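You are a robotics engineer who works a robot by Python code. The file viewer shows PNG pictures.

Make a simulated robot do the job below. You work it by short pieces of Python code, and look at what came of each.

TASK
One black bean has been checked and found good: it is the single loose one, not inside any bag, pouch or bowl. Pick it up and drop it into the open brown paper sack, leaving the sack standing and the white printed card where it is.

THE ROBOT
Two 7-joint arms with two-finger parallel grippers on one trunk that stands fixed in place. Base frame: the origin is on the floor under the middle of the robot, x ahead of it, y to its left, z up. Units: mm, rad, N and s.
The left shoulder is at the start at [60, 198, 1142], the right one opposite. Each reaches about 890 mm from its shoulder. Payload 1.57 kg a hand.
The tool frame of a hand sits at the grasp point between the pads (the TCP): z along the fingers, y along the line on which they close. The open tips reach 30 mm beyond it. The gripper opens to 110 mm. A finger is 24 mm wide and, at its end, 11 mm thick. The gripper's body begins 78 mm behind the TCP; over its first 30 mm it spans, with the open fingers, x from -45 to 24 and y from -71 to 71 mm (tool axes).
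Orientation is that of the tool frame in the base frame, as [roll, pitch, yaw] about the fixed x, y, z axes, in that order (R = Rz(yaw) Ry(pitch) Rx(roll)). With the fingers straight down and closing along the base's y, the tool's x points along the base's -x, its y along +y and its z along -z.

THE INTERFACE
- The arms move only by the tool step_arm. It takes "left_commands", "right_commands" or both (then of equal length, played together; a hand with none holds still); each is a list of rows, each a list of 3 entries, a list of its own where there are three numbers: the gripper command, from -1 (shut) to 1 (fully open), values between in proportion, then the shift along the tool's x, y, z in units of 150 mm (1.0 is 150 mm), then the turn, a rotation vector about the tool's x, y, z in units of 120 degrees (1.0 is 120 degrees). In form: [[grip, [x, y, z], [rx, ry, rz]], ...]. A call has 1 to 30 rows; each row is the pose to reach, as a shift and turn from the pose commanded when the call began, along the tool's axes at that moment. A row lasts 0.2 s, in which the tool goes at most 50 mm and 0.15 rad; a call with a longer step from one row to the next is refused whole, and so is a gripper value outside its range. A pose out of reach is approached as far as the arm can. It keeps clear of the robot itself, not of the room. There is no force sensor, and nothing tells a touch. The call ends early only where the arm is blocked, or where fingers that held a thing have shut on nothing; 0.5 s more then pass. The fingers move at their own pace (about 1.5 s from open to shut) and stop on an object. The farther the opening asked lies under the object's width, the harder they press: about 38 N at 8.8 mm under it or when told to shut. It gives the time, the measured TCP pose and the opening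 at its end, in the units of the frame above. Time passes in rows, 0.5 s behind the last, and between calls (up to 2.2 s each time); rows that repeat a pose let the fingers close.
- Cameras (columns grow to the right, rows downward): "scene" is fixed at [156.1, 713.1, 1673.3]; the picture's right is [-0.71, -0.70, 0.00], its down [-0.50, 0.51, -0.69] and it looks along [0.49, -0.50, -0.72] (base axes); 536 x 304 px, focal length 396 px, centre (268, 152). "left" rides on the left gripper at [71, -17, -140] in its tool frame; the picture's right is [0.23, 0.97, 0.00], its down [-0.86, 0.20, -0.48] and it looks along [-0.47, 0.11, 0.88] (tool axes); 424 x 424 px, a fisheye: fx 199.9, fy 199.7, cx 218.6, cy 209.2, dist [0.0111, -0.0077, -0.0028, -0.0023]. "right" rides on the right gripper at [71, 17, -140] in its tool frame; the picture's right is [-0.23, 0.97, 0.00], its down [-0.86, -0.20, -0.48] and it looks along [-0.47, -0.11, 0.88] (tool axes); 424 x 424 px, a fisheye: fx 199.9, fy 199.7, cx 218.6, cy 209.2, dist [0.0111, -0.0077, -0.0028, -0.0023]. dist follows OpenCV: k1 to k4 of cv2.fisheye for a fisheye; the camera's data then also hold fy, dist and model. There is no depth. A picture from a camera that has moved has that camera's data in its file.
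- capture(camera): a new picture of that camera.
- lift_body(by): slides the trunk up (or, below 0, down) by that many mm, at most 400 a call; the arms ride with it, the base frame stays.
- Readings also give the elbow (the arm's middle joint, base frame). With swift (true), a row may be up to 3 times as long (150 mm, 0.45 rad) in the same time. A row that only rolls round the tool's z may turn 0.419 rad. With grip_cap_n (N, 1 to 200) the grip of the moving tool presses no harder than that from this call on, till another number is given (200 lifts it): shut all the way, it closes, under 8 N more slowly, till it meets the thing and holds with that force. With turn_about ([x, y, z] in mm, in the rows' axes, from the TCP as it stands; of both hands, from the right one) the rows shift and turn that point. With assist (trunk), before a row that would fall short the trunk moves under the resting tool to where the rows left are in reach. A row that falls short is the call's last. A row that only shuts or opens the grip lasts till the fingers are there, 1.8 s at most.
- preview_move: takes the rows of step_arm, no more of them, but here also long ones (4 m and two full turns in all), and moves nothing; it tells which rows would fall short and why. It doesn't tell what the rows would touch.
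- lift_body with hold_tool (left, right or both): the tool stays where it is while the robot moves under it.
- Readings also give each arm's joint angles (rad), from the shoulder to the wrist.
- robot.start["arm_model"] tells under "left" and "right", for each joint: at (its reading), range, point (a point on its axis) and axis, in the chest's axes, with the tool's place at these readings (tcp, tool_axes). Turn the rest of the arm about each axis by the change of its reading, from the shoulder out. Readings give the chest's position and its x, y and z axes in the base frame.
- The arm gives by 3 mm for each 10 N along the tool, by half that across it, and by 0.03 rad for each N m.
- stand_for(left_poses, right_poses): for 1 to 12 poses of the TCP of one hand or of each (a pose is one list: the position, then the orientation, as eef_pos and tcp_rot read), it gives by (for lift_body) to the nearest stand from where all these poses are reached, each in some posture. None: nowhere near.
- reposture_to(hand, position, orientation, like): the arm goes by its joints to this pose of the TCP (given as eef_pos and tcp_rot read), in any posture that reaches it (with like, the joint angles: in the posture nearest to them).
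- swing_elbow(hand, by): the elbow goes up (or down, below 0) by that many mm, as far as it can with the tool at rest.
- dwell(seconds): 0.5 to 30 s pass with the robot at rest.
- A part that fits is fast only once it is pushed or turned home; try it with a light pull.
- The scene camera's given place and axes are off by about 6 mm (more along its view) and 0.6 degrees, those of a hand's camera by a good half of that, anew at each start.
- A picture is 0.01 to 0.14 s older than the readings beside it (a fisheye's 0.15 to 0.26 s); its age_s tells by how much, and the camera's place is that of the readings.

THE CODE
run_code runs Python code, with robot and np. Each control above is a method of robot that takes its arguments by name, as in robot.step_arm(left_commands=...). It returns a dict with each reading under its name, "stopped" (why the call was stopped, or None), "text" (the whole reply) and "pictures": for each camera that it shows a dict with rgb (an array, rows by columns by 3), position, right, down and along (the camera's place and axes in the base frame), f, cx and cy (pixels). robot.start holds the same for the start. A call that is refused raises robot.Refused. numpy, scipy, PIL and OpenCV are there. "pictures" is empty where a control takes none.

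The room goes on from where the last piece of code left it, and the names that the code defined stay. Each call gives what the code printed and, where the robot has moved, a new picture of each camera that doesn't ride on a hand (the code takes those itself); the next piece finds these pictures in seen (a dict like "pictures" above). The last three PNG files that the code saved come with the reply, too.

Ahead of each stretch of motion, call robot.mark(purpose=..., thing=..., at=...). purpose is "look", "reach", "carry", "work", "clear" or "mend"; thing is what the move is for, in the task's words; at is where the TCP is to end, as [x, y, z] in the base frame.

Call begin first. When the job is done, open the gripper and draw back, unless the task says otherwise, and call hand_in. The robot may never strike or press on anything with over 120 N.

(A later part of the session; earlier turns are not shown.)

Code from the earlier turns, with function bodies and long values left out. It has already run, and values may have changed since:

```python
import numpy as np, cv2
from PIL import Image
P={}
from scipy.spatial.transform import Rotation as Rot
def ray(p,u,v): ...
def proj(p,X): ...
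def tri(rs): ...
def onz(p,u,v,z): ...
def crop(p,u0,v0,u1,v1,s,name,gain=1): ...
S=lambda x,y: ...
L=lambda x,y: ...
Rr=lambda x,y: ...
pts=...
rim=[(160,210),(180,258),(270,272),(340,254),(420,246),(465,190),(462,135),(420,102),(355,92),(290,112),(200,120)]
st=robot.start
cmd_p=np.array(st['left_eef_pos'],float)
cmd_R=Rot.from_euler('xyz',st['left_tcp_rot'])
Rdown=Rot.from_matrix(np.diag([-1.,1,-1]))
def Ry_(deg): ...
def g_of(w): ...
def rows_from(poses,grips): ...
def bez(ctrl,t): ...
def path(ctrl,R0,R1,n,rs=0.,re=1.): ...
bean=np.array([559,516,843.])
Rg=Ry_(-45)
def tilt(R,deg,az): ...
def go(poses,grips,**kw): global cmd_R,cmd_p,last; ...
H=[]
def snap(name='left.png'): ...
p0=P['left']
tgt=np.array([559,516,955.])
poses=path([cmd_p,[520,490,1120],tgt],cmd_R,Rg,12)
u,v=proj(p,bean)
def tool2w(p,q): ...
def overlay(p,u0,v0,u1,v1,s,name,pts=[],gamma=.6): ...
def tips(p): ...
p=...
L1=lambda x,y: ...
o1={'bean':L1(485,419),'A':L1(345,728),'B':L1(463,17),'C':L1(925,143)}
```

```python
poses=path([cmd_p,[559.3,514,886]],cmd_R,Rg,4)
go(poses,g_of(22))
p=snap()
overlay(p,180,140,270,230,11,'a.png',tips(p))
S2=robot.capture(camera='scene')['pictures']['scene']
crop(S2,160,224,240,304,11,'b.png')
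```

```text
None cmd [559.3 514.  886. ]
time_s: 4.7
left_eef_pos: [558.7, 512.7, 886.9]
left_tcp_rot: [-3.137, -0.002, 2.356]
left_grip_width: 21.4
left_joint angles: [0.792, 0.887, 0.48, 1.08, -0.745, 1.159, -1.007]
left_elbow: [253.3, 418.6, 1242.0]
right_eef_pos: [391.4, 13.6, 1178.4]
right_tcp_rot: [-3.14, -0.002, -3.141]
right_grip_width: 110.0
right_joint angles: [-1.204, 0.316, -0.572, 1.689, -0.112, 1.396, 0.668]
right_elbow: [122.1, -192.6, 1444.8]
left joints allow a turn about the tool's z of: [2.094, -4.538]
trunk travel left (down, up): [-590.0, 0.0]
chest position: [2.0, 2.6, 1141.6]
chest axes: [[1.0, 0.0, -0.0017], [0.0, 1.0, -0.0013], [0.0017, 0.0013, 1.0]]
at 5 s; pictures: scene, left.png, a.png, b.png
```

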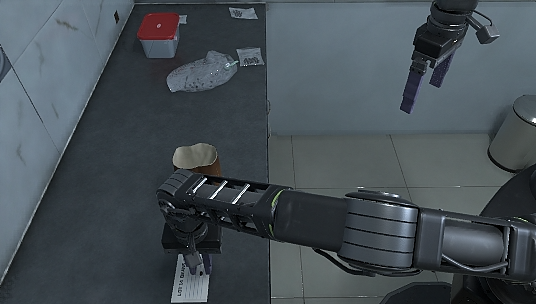

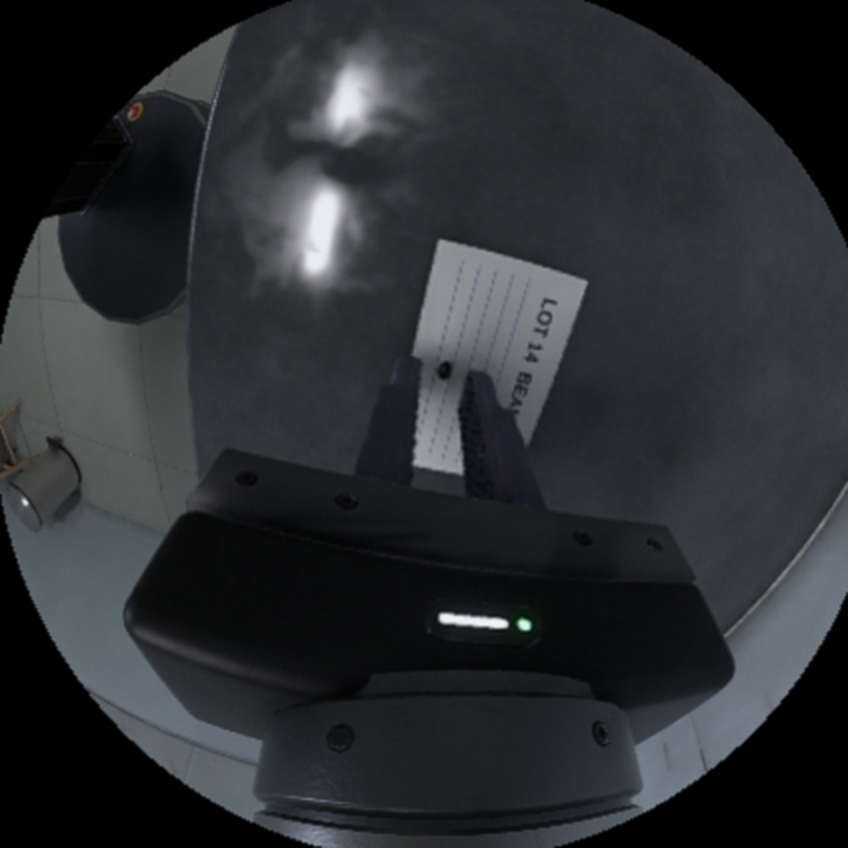

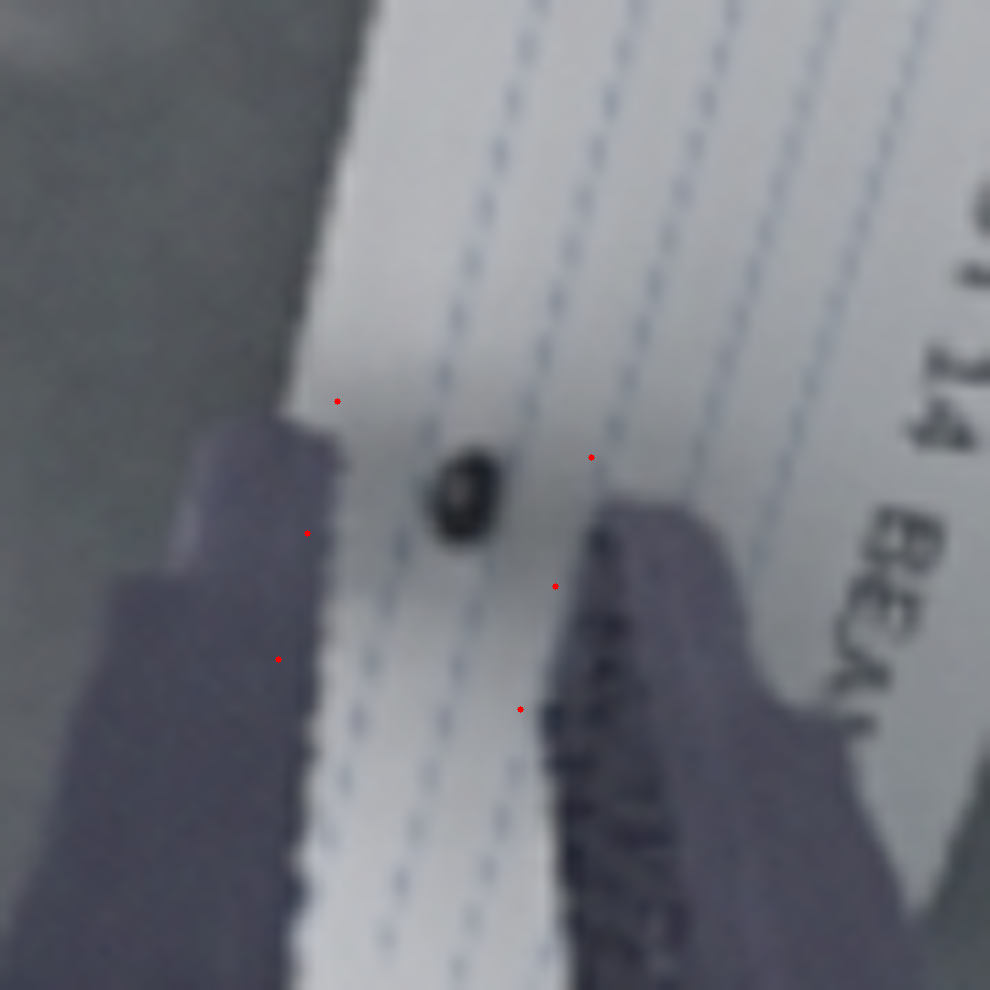

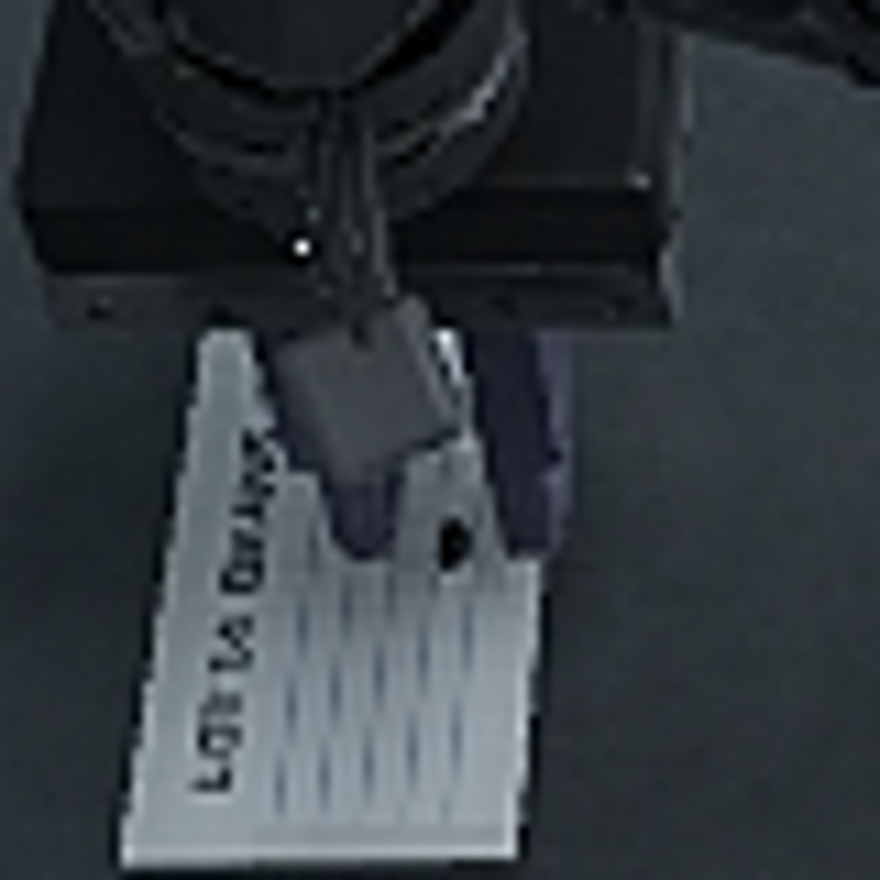

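```python
from scipy.ndimage import map_coordinates
from scipy.optimize import least_squares
np.set_printoptions(precision=2,suppress=True)
def corners(c):
    cx,cy,a,Ln,W,z=c; e=np.array([np.cos(a),np.sin(a),0]); f=np.array([-np.sin(a),np.cos(a),0]); o=np.array([cx,cy,z])
    return [o+e*Ln/2-f*W/2,o-e*Ln/2-f*W/2,o-e*Ln/2+f*W/2,o+e*Ln/2+f*W/2]
c0=[576,530,np.radians(-44.5),127,76.5,840]
def edgepts(p,c,segs):
    C=corners(c); g=(p['rgb'].astype(float)/255).mean(2)**2.2; out=[]
    for i,(t0,t1) in segs:
        a,b=C[i],C[(i+1)%4]
        for t in np.linspace(t0,t1,max(3,int((t1-t0)*25))):
            q=proj(p,a+(b-a)*t); d=proj(p,a+(b-a)*(t+.01))-q; d/=np.linalg.norm(d); n=np.array([-d[1],d[0]])
            if n@(proj(p,np.mean(C,0))-q)<0:n=-n
            for it in range(2):
                s=np.linspace(-4,4,81) if it==0 else np.linspace(-3,3,61)
                v=map_coordinates(g,[q[1]+s*n[1],q[0]+s*n[0]],order=1,mode='nearest')
                lo,hi=v[:6].mean(),v[-6:].mean(); m=(lo+hi)/2; k=np.argmax(v>m)
                if k==0: break
                q=q+n*np.interp(m,v[k-1:k+1],s[k-1:k+1])
            else:
                if hi>2*lo: out.append((i,q+(0 if 'model' in p else .5),n))
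    return out
F=(.1,.9)
views=[(P['scene'],2,[(0,F),(1,F),(2,F),(3,F)]),(P['right'],1,[(0,F),(1,F),(2,F),(3,F)]),
(H[0],0,[(0,F),(1,F),(2,(.1,.5))]),(H[1],0,[(0,(.4,.92)),(1,F),(2,(.08,.7)),(3,(.5,.88))]),(H[2],0,[(0,(.56,.94)),(1,F),(2,(.06,.72)),(3,(.58,.8))])]
E=[edgepts(p,c0,s) for p,_,s in views]; print([len(e) for e in E])
bobs=[pts['bean'][0],pts['bean'][2],pts['bean'][1],o1['bean'],(180+466/11-.5,140+497/11-.5)]
def adj(p,d):
    B=np.c_[p['right'],p['down'],p['along']]; q=dict(p); q['position']=p['position']+B@d[:3]
    B2=B@Rot.from_rotvec(d[3:]/1000).as_matrix(); q['right'],q['down'],q['along']=B2.T; return q
# inner tip edges of the fingers (view index, side, pixel)
fe=[(2,-1,(130+242/7-.5,150+165/7-.5)),(2,-1,(130+233/7-.5,150+265/7-.5)),(2,1,(130+1027/7-.5,150+335/7-.5)),(2,1,(130+990/7-.5,150+430/7-.5)),
(3,1,(180+645/11-.5,150+435/11-.5)),(3,1,(180+603/11-.5,150+570/11-.5)),(4,1,(180+588/11-.5,140+535/11-.5)),(4,1,(180+548/11-.5,140+680/11-.5))]
def res(x,usef=True):
    c=x[:6]; b=x[6:9]; M=x[9:27].reshape(3,6); N=x[27:57].reshape(5,6); bias=x[57:60]; r=[]
    C=corners(c); Q=[]
    for j,(p,ci,_) in enumerate(views):
        q=adj(p,M[ci]+N[j]); Q.append(q)
        for i,uv,n in E[j]:
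            o,d=ray(q,*(uv+n*bias[ci])); nn=np.cross(C[i]-o,C[(i+1)%4]-o); r.append(d@nn/np.linalg.norm(nn)*p['f']/.25)
        r+=list((proj(q,b)-bobs[j])/.4)
    if usef:
      for j,sy,uv in fe:
        p=views[j][0]; o,d=ray(Q[j],*uv); y=sy*(p['w']/2+x[60]); nn=np.cross(tool2w(p,[10,y,30])-o,tool2w(p,[-10,y,30])-o); r.append(d@nn/np.linalg.norm(nn)*200/.5)
    r+=list((M/np.array([[2]*3+[4]*3,[2]*3+[4]*3,[4,4,7,7,7,7]])).ravel())+list((N/np.array([.3]*3+[1.5]*3)).ravel())+list(bias/.2)+[(b[2]-c[5]-3)/.7,x[60]/.3]
    return np.array(r)
x0=np.r_[c0,559,514,843,np.zeros(52)]
for uf in [False,True]:
    s=least_squares(res,x0,args=(uf,)); sd=np.sqrt(np.diag(np.linalg.inv(s.jac.T@s.jac)))
    print('cost',2*s.cost,len(s.fun)); print('card',s.x[:6],sd[:6]); print('bean',s.x[6:9],sd[6:9]); print(s.x[9:27].reshape(3,6),s.x[57:])
    print('bean in tool',H[2]['R'].inv().apply(s.x[6:9]-H[2]['tcp']))
sol=s.x
q=adj(H[2],sol[9:15]+sol[51:57])
for a,b in [((478,447),(456,548)),((429,490),(502,505))]:
    A=onz(q,180+a[0]/11-.5,140+a[1]/11-.5,843);B=onz(q,180+b[0]/11-.5,140+b[1]/11-.5,843); print(H[2]['R'].inv().apply(A-B))
```

```text
[80, 80, 50, 57, 50]
cost 120.21932891067505 380
card [573.94 530.71  -0.79 128.33  76.86 832.01] [1.37 1.48 0.   0.83 0.59 2.34]
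bean [559.49 516.32 834.81] [1.38 1.49 2.41]
[[ 0.58 -3.69 -2.5  -0.08 -0.12  4.67]
 [-2.87 -0.08  0.24  5.9  -7.46 -4.39]
 [-1.89  1.11 -0.07 -1.34  4.43  5.66]] [0.14 0.06 0.23 0.  ]
bean in tool [ 1.9   3.35 52.08]
cost 126.22022034191278 388
card [572.55 529.4   -0.79 127.92  76.66 834.27] [0.94 1.03 0.   0.8  0.58 1.7 ]
bean [558.15 515.01 837.06] [1.   1.03 1.79]
[[-1.73 -3.05 -4.02  0.54  2.01  4.42]
 [-2.75 -0.12  0.04  5.99 -6.78 -4.68]
 [-1.3   0.7   1.54 -1.07  4.85  4.65]] [ 0.15  0.05  0.21 -0.16]
bean in tool [ 1.92  1.47 49.83]
[10.1  -0.34  0.02]
[-0.06 -6.82  0.03]
at 5 s; pictures: none, as the robot has not moved
```

```python
def avg(cam,n=6):
    ps=[robot.capture(camera=cam)['pictures'][cam] for _ in range(n)]
    q=dict(ps[0]); q['rgb']=np.mean([a['rgb'] for a in ps],0).round().astype(np.uint8); return q
R2=avg('right'); q=adj(R2,sol[15:21]+sol[33:39])
p=H[2]
fp=[tool2w(p,[x,sy*(p['w']/2+t),30]) for x in (-10,10) for sy in (-1,1) for t in (0,11)]
overlay(q,365,145,415,200,18,'a.png',fp+corners(sol[:6])+[sol[6:9]])
S2=avg('scene'); q=adj(S2,sol[21:27]+sol[27:33]); q['cx']-=.5;q['cy']-=.5
overlay(q,165,245,225,304,16,'b.png',fp+corners(sol[:6])+[sol[6:9]])
s=least_squares(lambda x:np.r_[res(x),(x[3]-127)/.1,(x[4]-76.2)/.15],sol); print(s.x[:9],2*s.cost); print(H[2]['R'].inv().apply(s.x[6:9]-H[2]['tcp']))
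```

```text
[572.43 529.21  -0.79 127.04  76.12 835.66 558.11 514.88 838.44] 128.1736756888701
[ 1.86  1.35 48.46]
at 5 s; pictures: a.png, b.png
```

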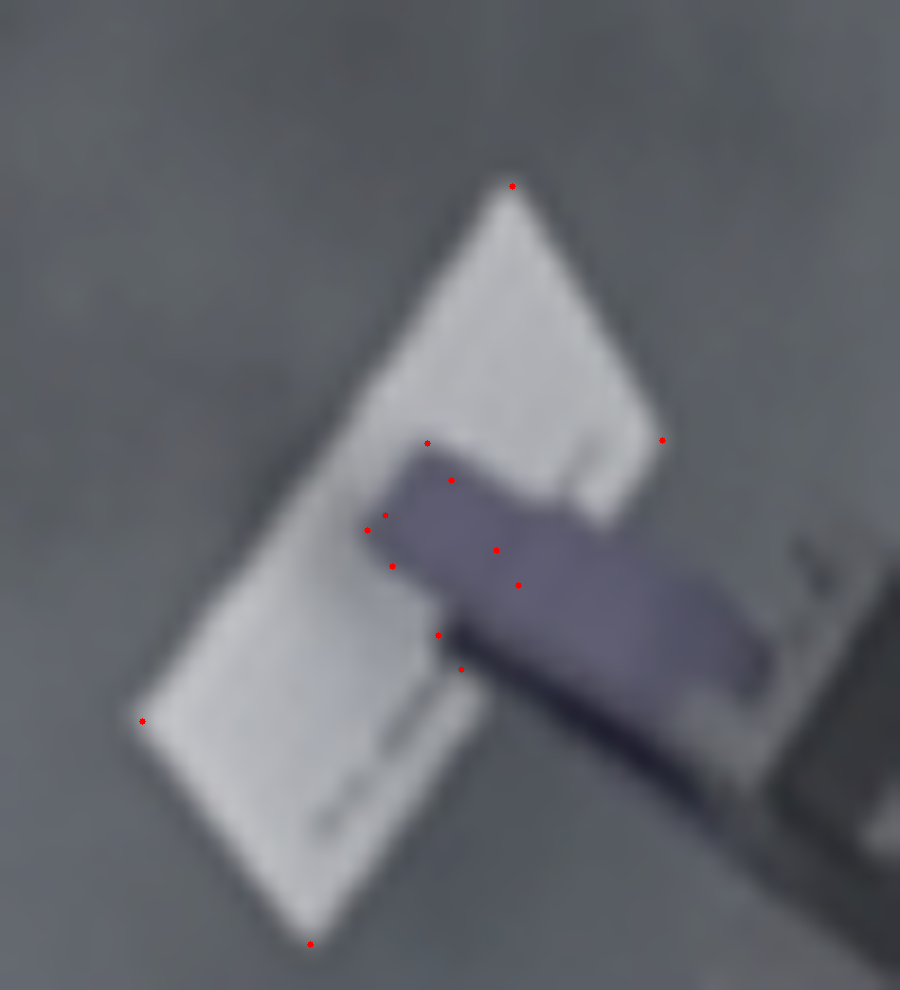

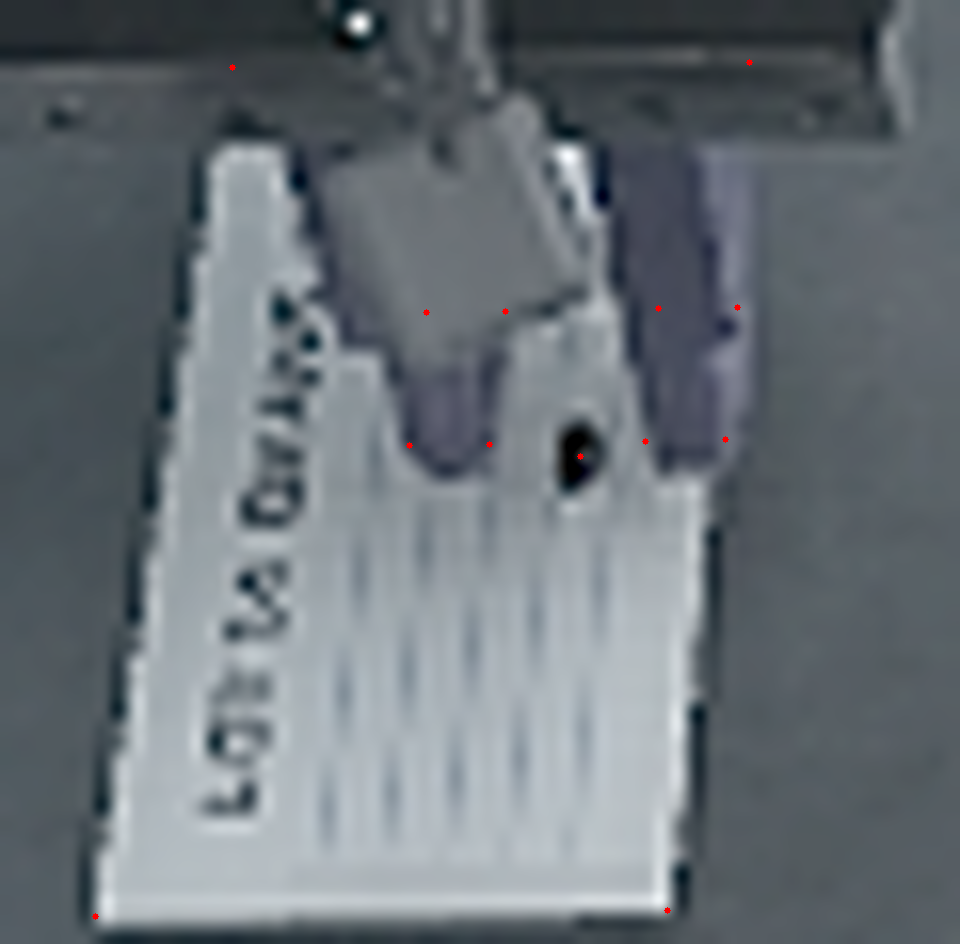

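```python
robot.mark(purpose='reach',thing='the loose black bean',at=[559.5,515.6,865])
go([(np.array([559.5,515.2,876]),Rg),(np.array([559.5,515.6,868.5]),Rg),(np.array([559.5,515.6,865.]),Rg)],g_of(17))
p=snap()
overlay(p,180,140,270,230,11,'a.png')
R2=avg('right'); q=adj(R2,sol[15:21]+sol[33:39])
fp=[tool2w(p,[x,sy*(p['w']/2+t),30]) for x in (-10,10) for sy in (-1,1) for t in (0,11)]
overlay(q,365,145,415,200,18,'b.png',fp+corners(sol[:6]))
print(p['position'],H[2]['position'],H[1]['position'])
```

```text
None cmd [559.5 515.6 865. ]
time_s: 5.6
left_eef_pos: [561.2, 513.6, 870.8]
left_tcp_rot: [-3.139, -0.002, 2.356]
left_grip_width: 16.8
left_joint angles: [0.789, 0.923, 0.468, 1.056, -0.75, 1.14, -1.012]
left_elbow: [256.6, 418.0, 1232.4]
right_eef_pos: [388.4, 13.0, 1179.1]
right_tcp_rot: [3.141, -0.002, -3.139]
right_grip_width: 110.0
right_joint angles: [-1.203, 0.319, -0.572, 1.689, -0.112, 1.395, 0.667]
right_elbow: [123.9, -193.9, 1446.2]
left joints allow a turn about the tool's z of: [2.094, -4.538]
trunk travel left (down, up): [-590.0, 0.0]
chest position: [-0.5, 0.0, 1141.1]
chest axes: [[1.0, 0.0001, -0.0004], [-0.0001, 1.0, -0.0004], [0.0004, 0.0004, 1.0]]
[ 497.8  552.5 1012.7] [ 497.1  551.  1027. ] [ 497.3  553.1 1096.9]
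at 6 s; pictures: scene, left.png, a.png, b.png
```

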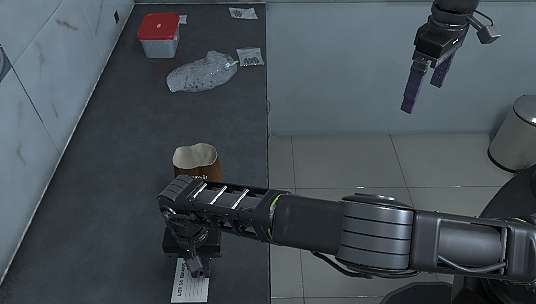

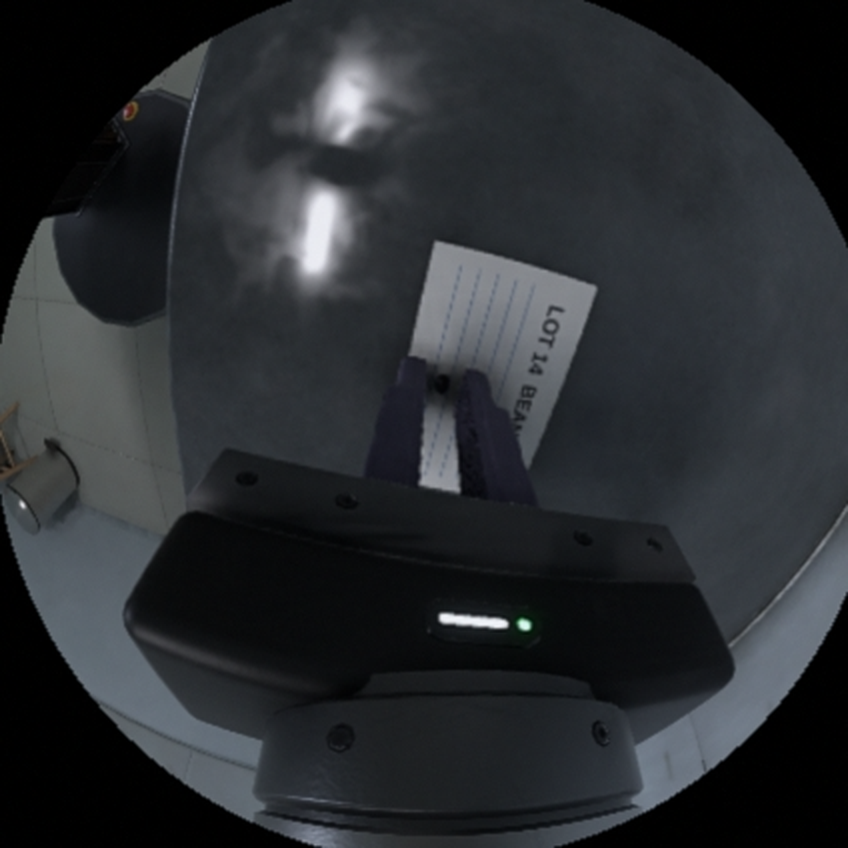

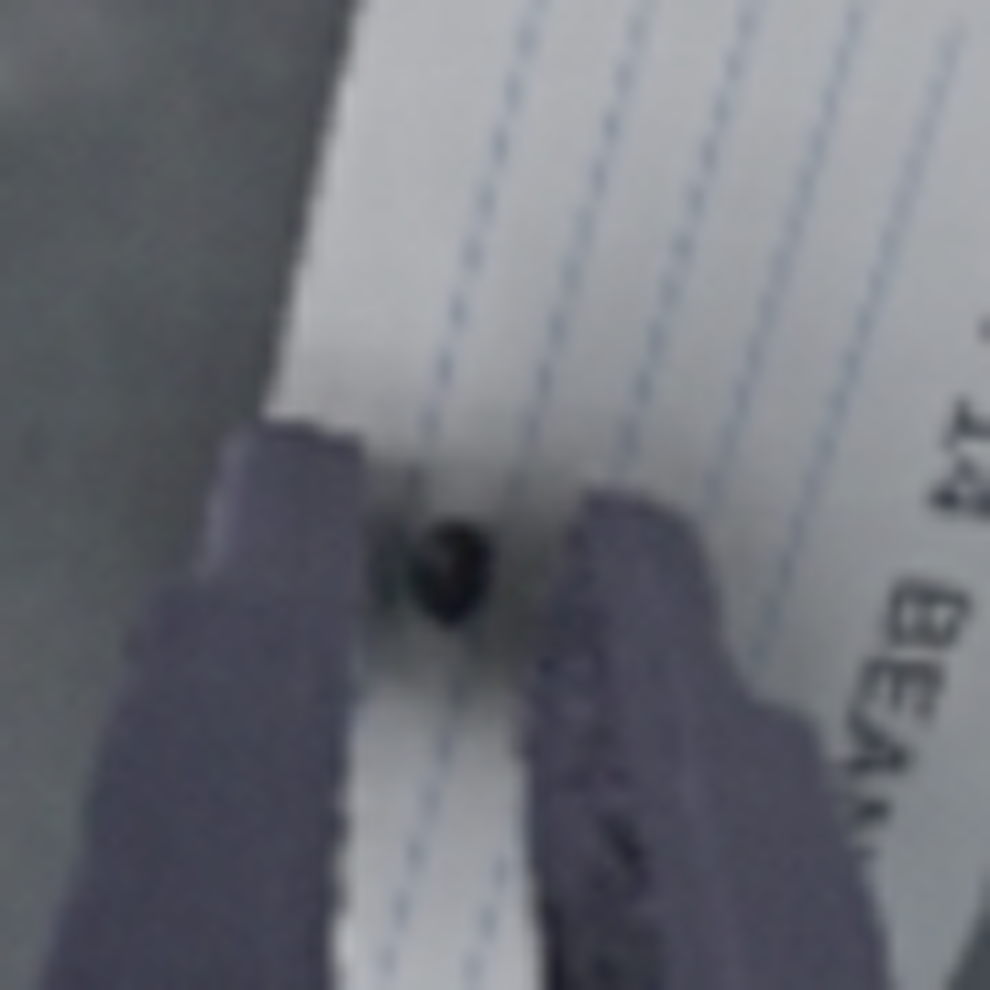

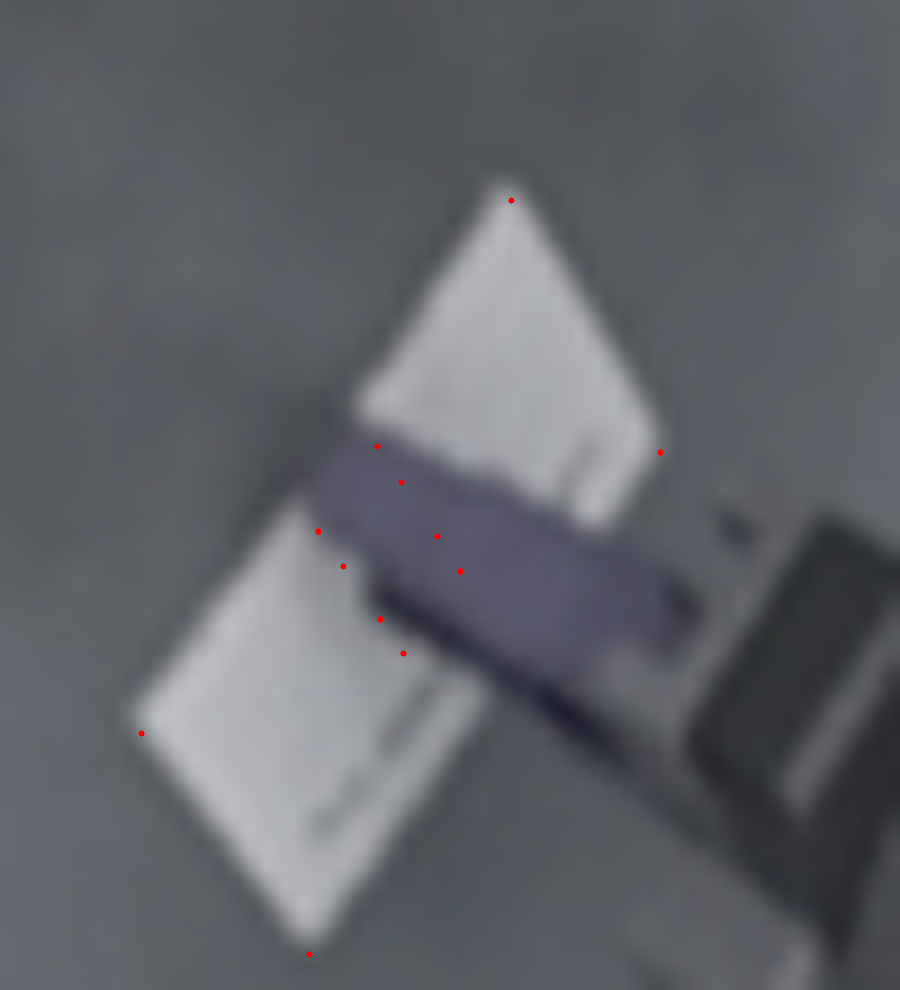

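```python
cf=[572.5,529.3,sol[2],127,76.2,840.5]; C=corners(cf)
segs={1:views[3][2],2:views[4][2],3:[(0,(.56,.94)),(1,F),(2,(.06,.72))]}
for j in (1,2,3):
    p=H[j]; e=edgepts(p,c0,segs[j])
    def rr(d):
        q=adj(p,d); r=[]
        for i,uv,n in e:
            o,dd=ray(q,*(uv+n*.15)); nn=np.cross(C[i]-o,C[(i+1)%4]-o); r.append(dd@nn/np.linalg.norm(nn)*200/.2)
        return np.r_[r,(d[3:]-sol[12:15])/4]
    s=least_squares(rr,np.zeros(6)); print(j,len(e),adj(p,s.x)['position'],s.x,2*s.cost)
m=robot.start['arm_model']['left']
def fk(qs):
    X=np.array(m['tcp'],float); A=np.array(m['tool_axes']).T
    for i in range(6,-1,-1):
        Rj=Rot.from_rotvec(np.array(m['axis'][i])*(qs[i]-m['at'][i])); X=Rj.apply(X-m['point'][i])+m['point'][i]; A=Rj.as_matrix()@A
    return X,A[:,2]*1000
for qs in ([0.784, 0.789, 0.527, 1.059, -0.719, 1.281, -1.025],[0.792, 0.887, 0.48, 1.08, -0.745, 1.159, -1.007],last['left_joint angles']): print(fk(qs))
```

```text
1 57 [ 493.55  553.69 1102.11] [-1.49 -0.59 -6.24  1.56  4.62  4.05] 24.416272448042562
2 50 [ 492.26  551.35 1035.18] [-2.27  0.12 -9.24  0.56  3.16  5.95] 18.00429183354804
3 44 [ 492.47  553.31 1017.08] [-2.12 -2.25 -6.22 -2.32  0.94  5.73] 16.949519491690516
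(array([ 556.67,  513.02, -182.22]), array([    1.88,     1.55, -1000.  ]))
(array([ 557.1 ,  511.39, -252.17]), array([   -0.71,    -0.03, -1000.  ]))
(array([ 559.45,  513.37, -268.18]), array([    0.88,     0.1 , -1000.  ]))
at 6 s; pictures: none, as the robot has not moved
```

```python
g=np.array([560,515.6,870.5])
robot.mark(purpose='reach',thing='the loose black bean',at=g.tolist())
go([(g,Rg),(g,Rg)],[g_of(17),-1],grip_cap_n=10)
p=snap()
overlay(p,180,140,270,230,11,'a.png')
print(fk(last['left_joint angles']))
```

```text
None cmd [560.  515.6 870.5]
time_s: 7.4
left_eef_pos: [561.0, 514.8, 873.1]
left_tcp_rot: [3.141, 0.001, 2.354]
left_grip_width: 5.7
left_joint angles: [0.789, 0.918, 0.466, 1.061, -0.75, 1.136, -1.012]
left_elbow: [257.6, 418.9, 1233.4]
right_eef_pos: [390.7, 13.1, 1179.0]
right_tcp_rot: [-3.14, -0.002, -3.141]
right_grip_width: 110.0
right_joint angles: [-1.204, 0.316, -0.572, 1.689, -0.112, 1.396, 0.667]
right_elbow: [122.4, -194.1, 1444.7]
left joints allow a turn about the tool's z of: [2.094, -4.538]
trunk travel left (down, up): [-590.0, 0.0]
chest position: [1.8, 1.7, 1142.4]
chest axes: [[1.0, 0.0, -0.0015], [0.0, 1.0, -0.0012], [0.0015, 0.0012, 1.0]]
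(array([ 559.4 ,  514.09, -266.97]), array([   3.36,    3.46, -999.99]))
at 7 s; pictures: scene, left.png, a.png
```

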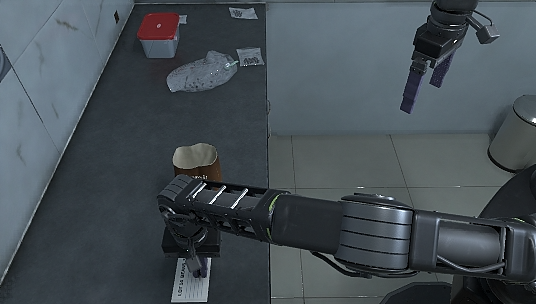

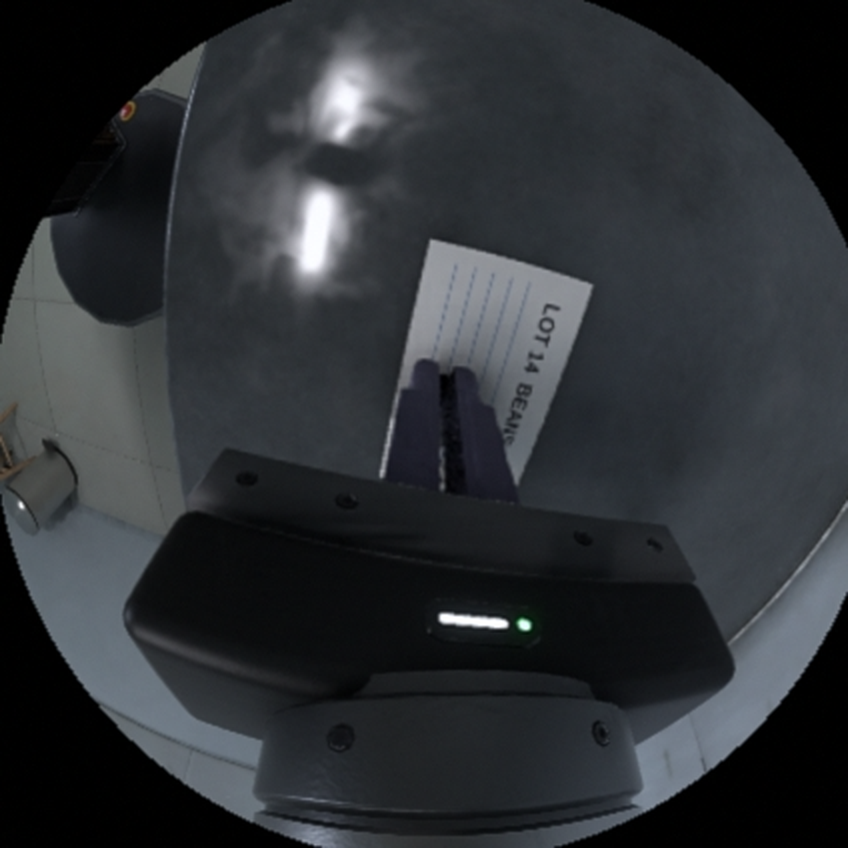

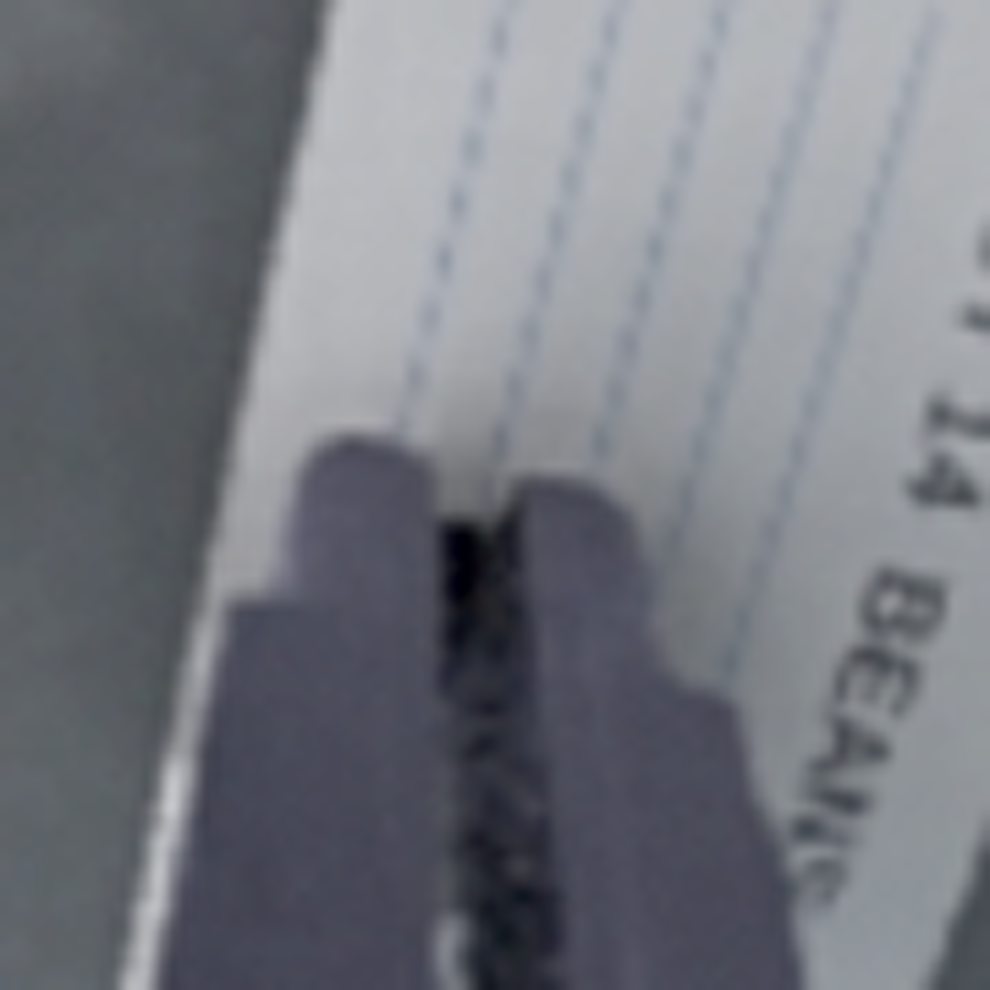

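```python
s=least_squares(lambda x:np.r_[res(x),(x[5]-840.8)/.4],sol); sol2=s.x; print(sol2[:9],2*s.cost)
qs=adj(P['scene'],sol2[21:27]+sol2[27:33]); qr=adj(P['right'],sol2[15:21]+sol2[33:39])
for z in [975,985,995]:
    W=np.array([onz(qs,*S(*a),z) for a in rim]); print(z,W.mean(0),np.array([proj(qr,w) for w in W])[:3].ravel())
Rs=tilt(Rg,20,10)
tip=np.array([733,371,1022.]); T=tip-Rs.apply([0,0,30])
poses=path([cmd_p,cmd_p+[0,0,190],[630,455,1110],T],cmd_R,Rs,13,rs=.1,re=.9)
for a,R in poses: t=a+R.apply([0,0,30]); print(t,np.linalg.norm(t[:2]-tip[:2]))
print(robot.preview_move(left_commands=rows_from(poses,[-1]*len(poses)))['text'])
```

```text
[572.47 528.37  -0.79 125.74  75.12 840.45 558.28 514.22 843.19] 140.2893399501185
975 [740.05 360.02 975.  ] [374.86 258.36 378.63 252.15 376.61 246.94]
985 [731.7  365.08 985.  ] [378.2  257.96 382.   251.71 380.12 246.49]
995 [723.34 370.14 995.  ] [381.62 257.53 385.44 251.26 383.71 246.01]
[560.2  515.43 857.63] 225.21216389393894
[561.23 514.65 880.23] 223.91467258706578
[564.47 512.83 907.19] 220.26666894792987
[570.04 509.11 937.26] 213.6152080914424
[579.01 502.47 968.78] 202.4815218867338
[592.73 491.67 999.19] 185.03155264027873
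[ 612.21  475.72 1024.46] 159.86210639067954
[ 636.38  455.42 1040.13] 128.30757989741954
[ 661.78  433.79 1045.26] 94.94819054690947
[ 685.38  413.53 1042.89] 63.85072078400923
[ 705.7   395.97 1036.62] 36.99684812377745
[ 721.47  381.62 1028.92] 15.673273268680346
[ 733.  371. 1022.] 0.0
every row is in reach
at 7 s; pictures: scene
```

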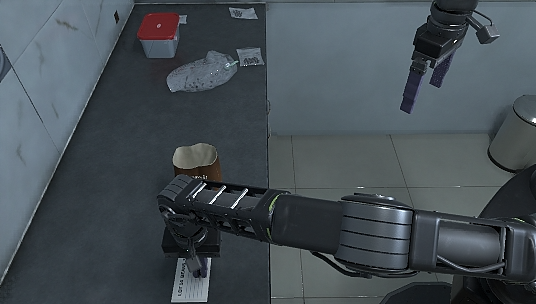

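```python
tip=np.array([721,370,1020.]); T=tip-Rs.apply([0,0,30])
poses=path([cmd_p,cmd_p+[0,0,190],[625,455,1110],T],cmd_R,Rs,13,rs=.1,re=.9)
robot.mark(purpose='carry',thing='the black bean, to the brown paper sack',at=T.tolist())
go(poses,-1)
p=snap()
overlay(p,150,110,300,260,7,'a.png')
S2=avg('scene',3); crop(S2,130,100,270,304,5,'b.png')
```

```text
None cmd [ 710.9   368.22 1048.19]
time_s: 10.5
left_eef_pos: [712.0, 369.7, 1050.1]
left_tcp_rot: [2.855, 0.195, 2.329]
left_grip_width: 5.2
left_joint angles: [0.424, 0.817, 0.527, 0.949, -0.812, 1.126, -0.724]
left_elbow: [291.1, 346.4, 1287.1]
right_eef_pos: [390.7, 13.1, 1179.0]
right_tcp_rot: [-3.14, -0.002, -3.141]
right_grip_width: 110.0
right_joint angles: [-1.204, 0.316, -0.571, 1.691, -0.113, 1.395, 0.668]
right_elbow: [123.2, -193.1, 1447.9]
left joints allow a turn about the tool's z of: [2.269, -4.014]
trunk travel left (down, up): [-590.0, 0.0]
chest position: [2.2, 1.3, 1142.7]
chest axes: [[1.0, 0.0001, -0.0019], [-0.0001, 1.0, -0.0009], [0.0019, 0.0009, 1.0]]
at 10 s; pictures: scene, left.png, a.png, b.png
```

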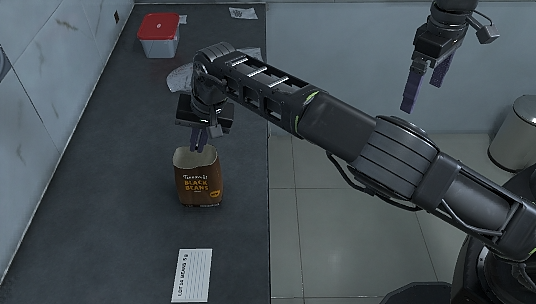

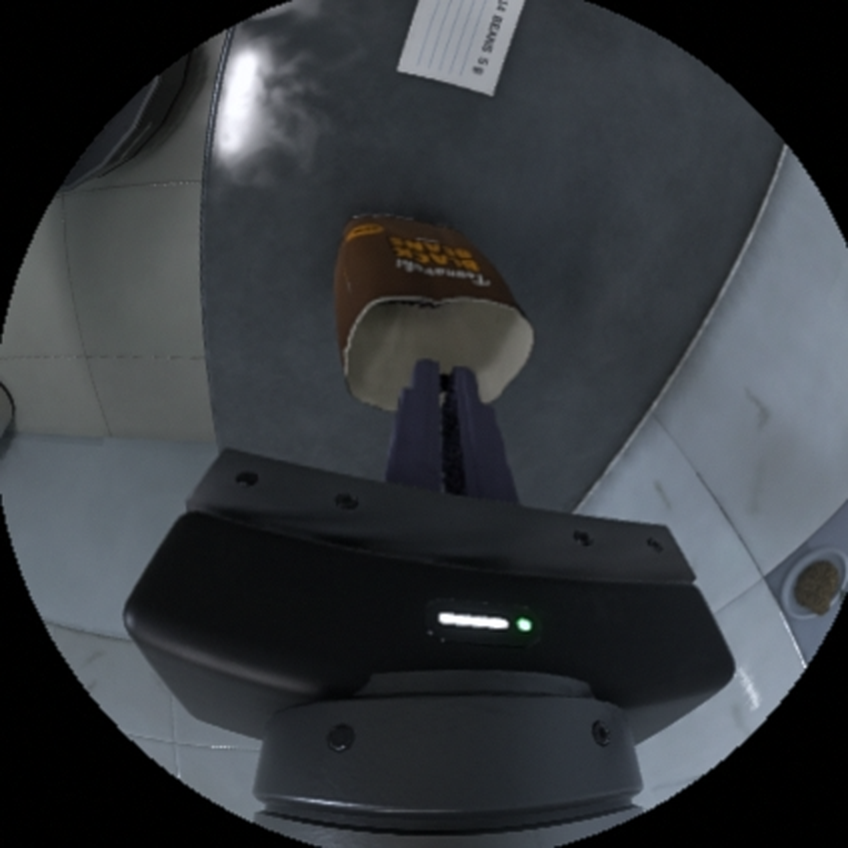

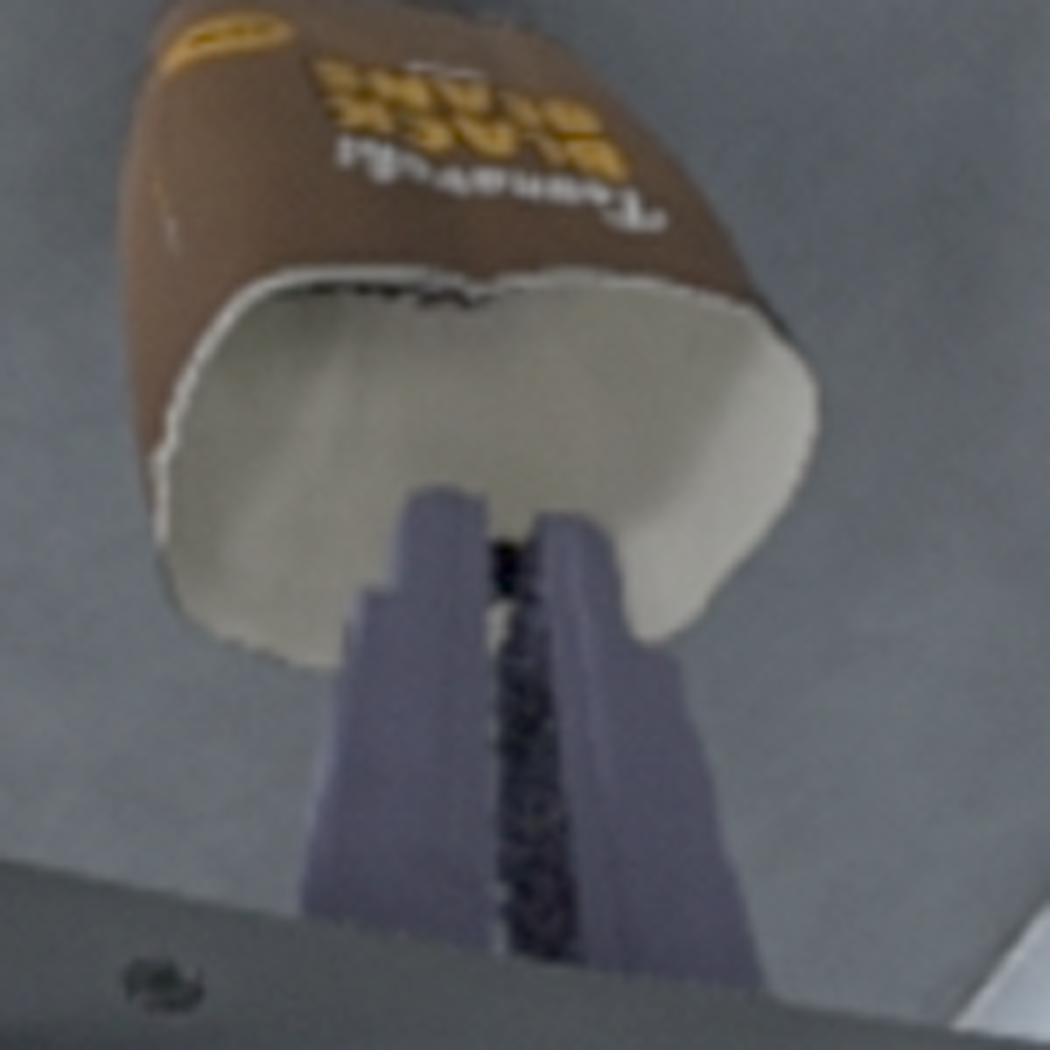

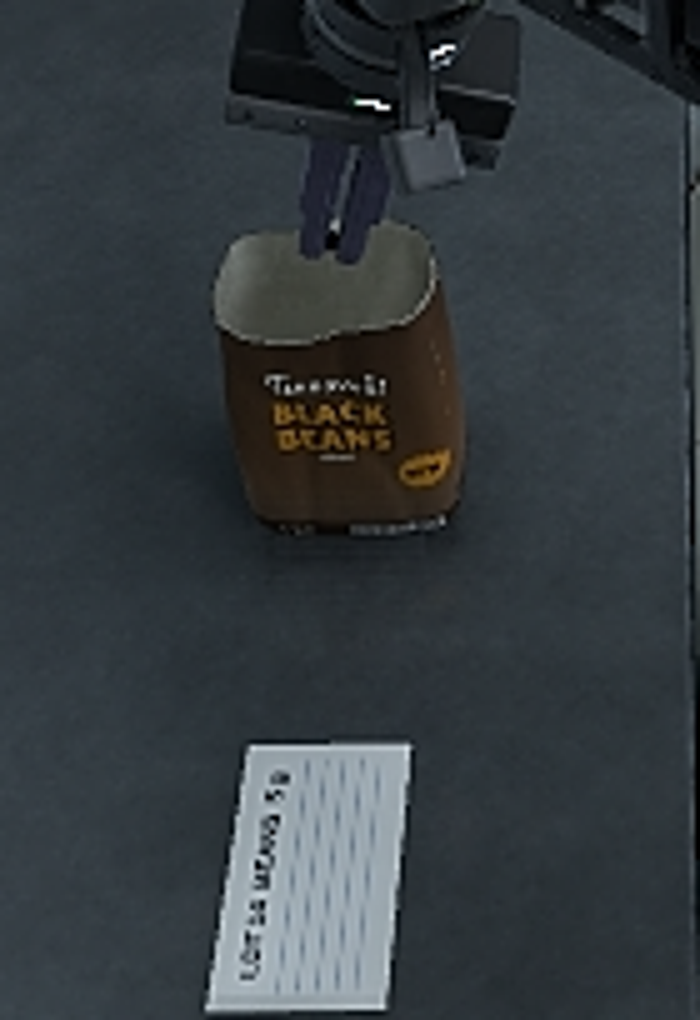

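```python
ql=adj(H[-1],sol2[9:15])
L5=lambda x,y:(150+x/7-.5,110+y/7-.5)
print(tri([ray(ql,*L5(485,287)),ray(qs,*S(335,254))]),tri([ray(ql,*L5(222,38)),ray(qs,*S(455,447))]))
for z in (980,993):
    W=np.array([onz(ql,*L5(*a),z) for a in [(820,410),(750,305),(600,272),(485,287),(280,275),(170,420),(160,540),(200,630),(330,668),(650,645),(740,560)]]); print(z,W.mean(0)); print(W[:,:2].T)
tip=np.array([728,368,984.]); T=tip-Rs.apply([0,0,30])
poses=path([cmd_p,T],cmd_R,Rs,3)
print(robot.preview_move(left_commands=rows_from(poses,[-1]*len(poses)))['text'])
```

```text
(array([697.08, 388.76, 994.17]), [1.5505618920979998, 1.550561892098013]) (array([674.25, 369.25, 893.39]), [0.9521912722831173, 0.952191272282964])
980 [734.38 371.36 980.  ]
[[762.86 735.64 715.38 706.77 686.03 695.58 712.58 732.16 754.94 791.75
  784.48]
 [425.62 422.98 404.65 388.56 365.   337.39 321.97 315.14 327.21 376.63
  399.77]]
993 [725.06 373.3  993.  ]
[[751.56 726.24 707.38 699.37 680.07 688.96 704.77 723.   744.19 778.45
  771.68]
 [423.8  421.34 404.28 389.31 367.39 341.69 327.34 320.99 332.22 378.21
  399.74]]
every row is in reach
at 10 s; pictures: scene
```

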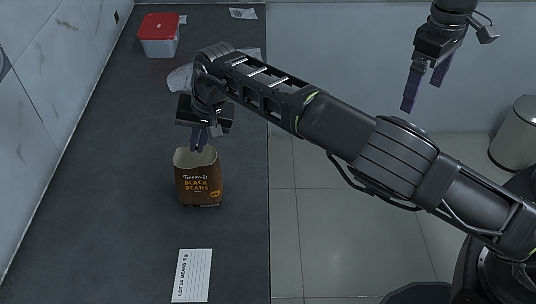

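```python
tip=np.array([728,369.5,983.]); T=tip-Rs.apply([0,0,30])
poses=path([cmd_p,T],cmd_R,Rs,3)
robot.mark(purpose='carry',thing='the black bean, into the brown paper sack',at=T.tolist())
go(poses,-1)
p=snap(); overlay(p,140,110,310,280,6,'a.png')
robot.mark(purpose='clear',thing='the black bean',at=T.tolist())
go([(T,Rs)],g_of(25))
p=snap(); overlay(p,140,110,310,280,6,'b.png')
```

```text
None cmd [ 717.9   367.72 1011.19]
time_s: 11.5
left_eef_pos: [717.7, 367.8, 1011.7]
left_tcp_rot: [2.855, 0.198, 2.328]
left_grip_width: 5.2
left_joint angles: [0.45, 0.874, 0.545, 0.967, -0.86, 1.066, -0.696]
left_elbow: [296.8, 346.6, 1273.7]
right_eef_pos: [390.7, 13.1, 1179.0]
right_tcp_rot: [-3.14, -0.002, -3.141]
right_grip_width: 110.0
right_joint angles: [-1.204, 0.316, -0.571, 1.691, -0.112, 1.395, 0.668]
right_elbow: [123.2, -193.1, 1447.9]
left joints allow a turn about the tool's z of: [2.269, -4.189]
trunk travel left (down, up): [-590.0, 0.0]
chest position: [2.2, 1.4, 1142.9]
chest axes: [[1.0, 0.0, -0.0018], [0.0, 1.0, -0.0009], [0.0018, 0.0009, 1.0]]
None cmd [ 717.9   367.72 1011.19]
time_s: 12.5
left_eef_pos: [718.2, 368.0, 1011.5]
left_tcp_rot: [2.857, 0.198, 2.328]
left_grip_width: 25.2
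left_joint angles: [0.45, 0.878, 0.545, 0.96, -0.86, 1.07, -0.698]
left_elbow: [298.7, 348.3, 1273.7]
right_eef_pos: [390.8, 13.1, 1179.0]
right_tcp_rot: [-3.14, -0.002, -3.141]
right_grip_width: 110.0
right_joint angles: [-1.204, 0.316, -0.571, 1.691, -0.112, 1.395, 0.668]
right_elbow: [123.2, -193.1, 1447.9]
left joints allow a turn about the tool's z of: [2.269, -4.189]
trunk travel left (down, up): [-590.0, 0.0]
chest position: [2.4, 0.2, 1141.9]
chest axes: [[1.0, 0.0, -0.0019], [0.0, 1.0, -0.0009], [0.0019, 0.0009, 1.0]]
at 13 s; pictures: scene, a.png, left.png, b.png
```

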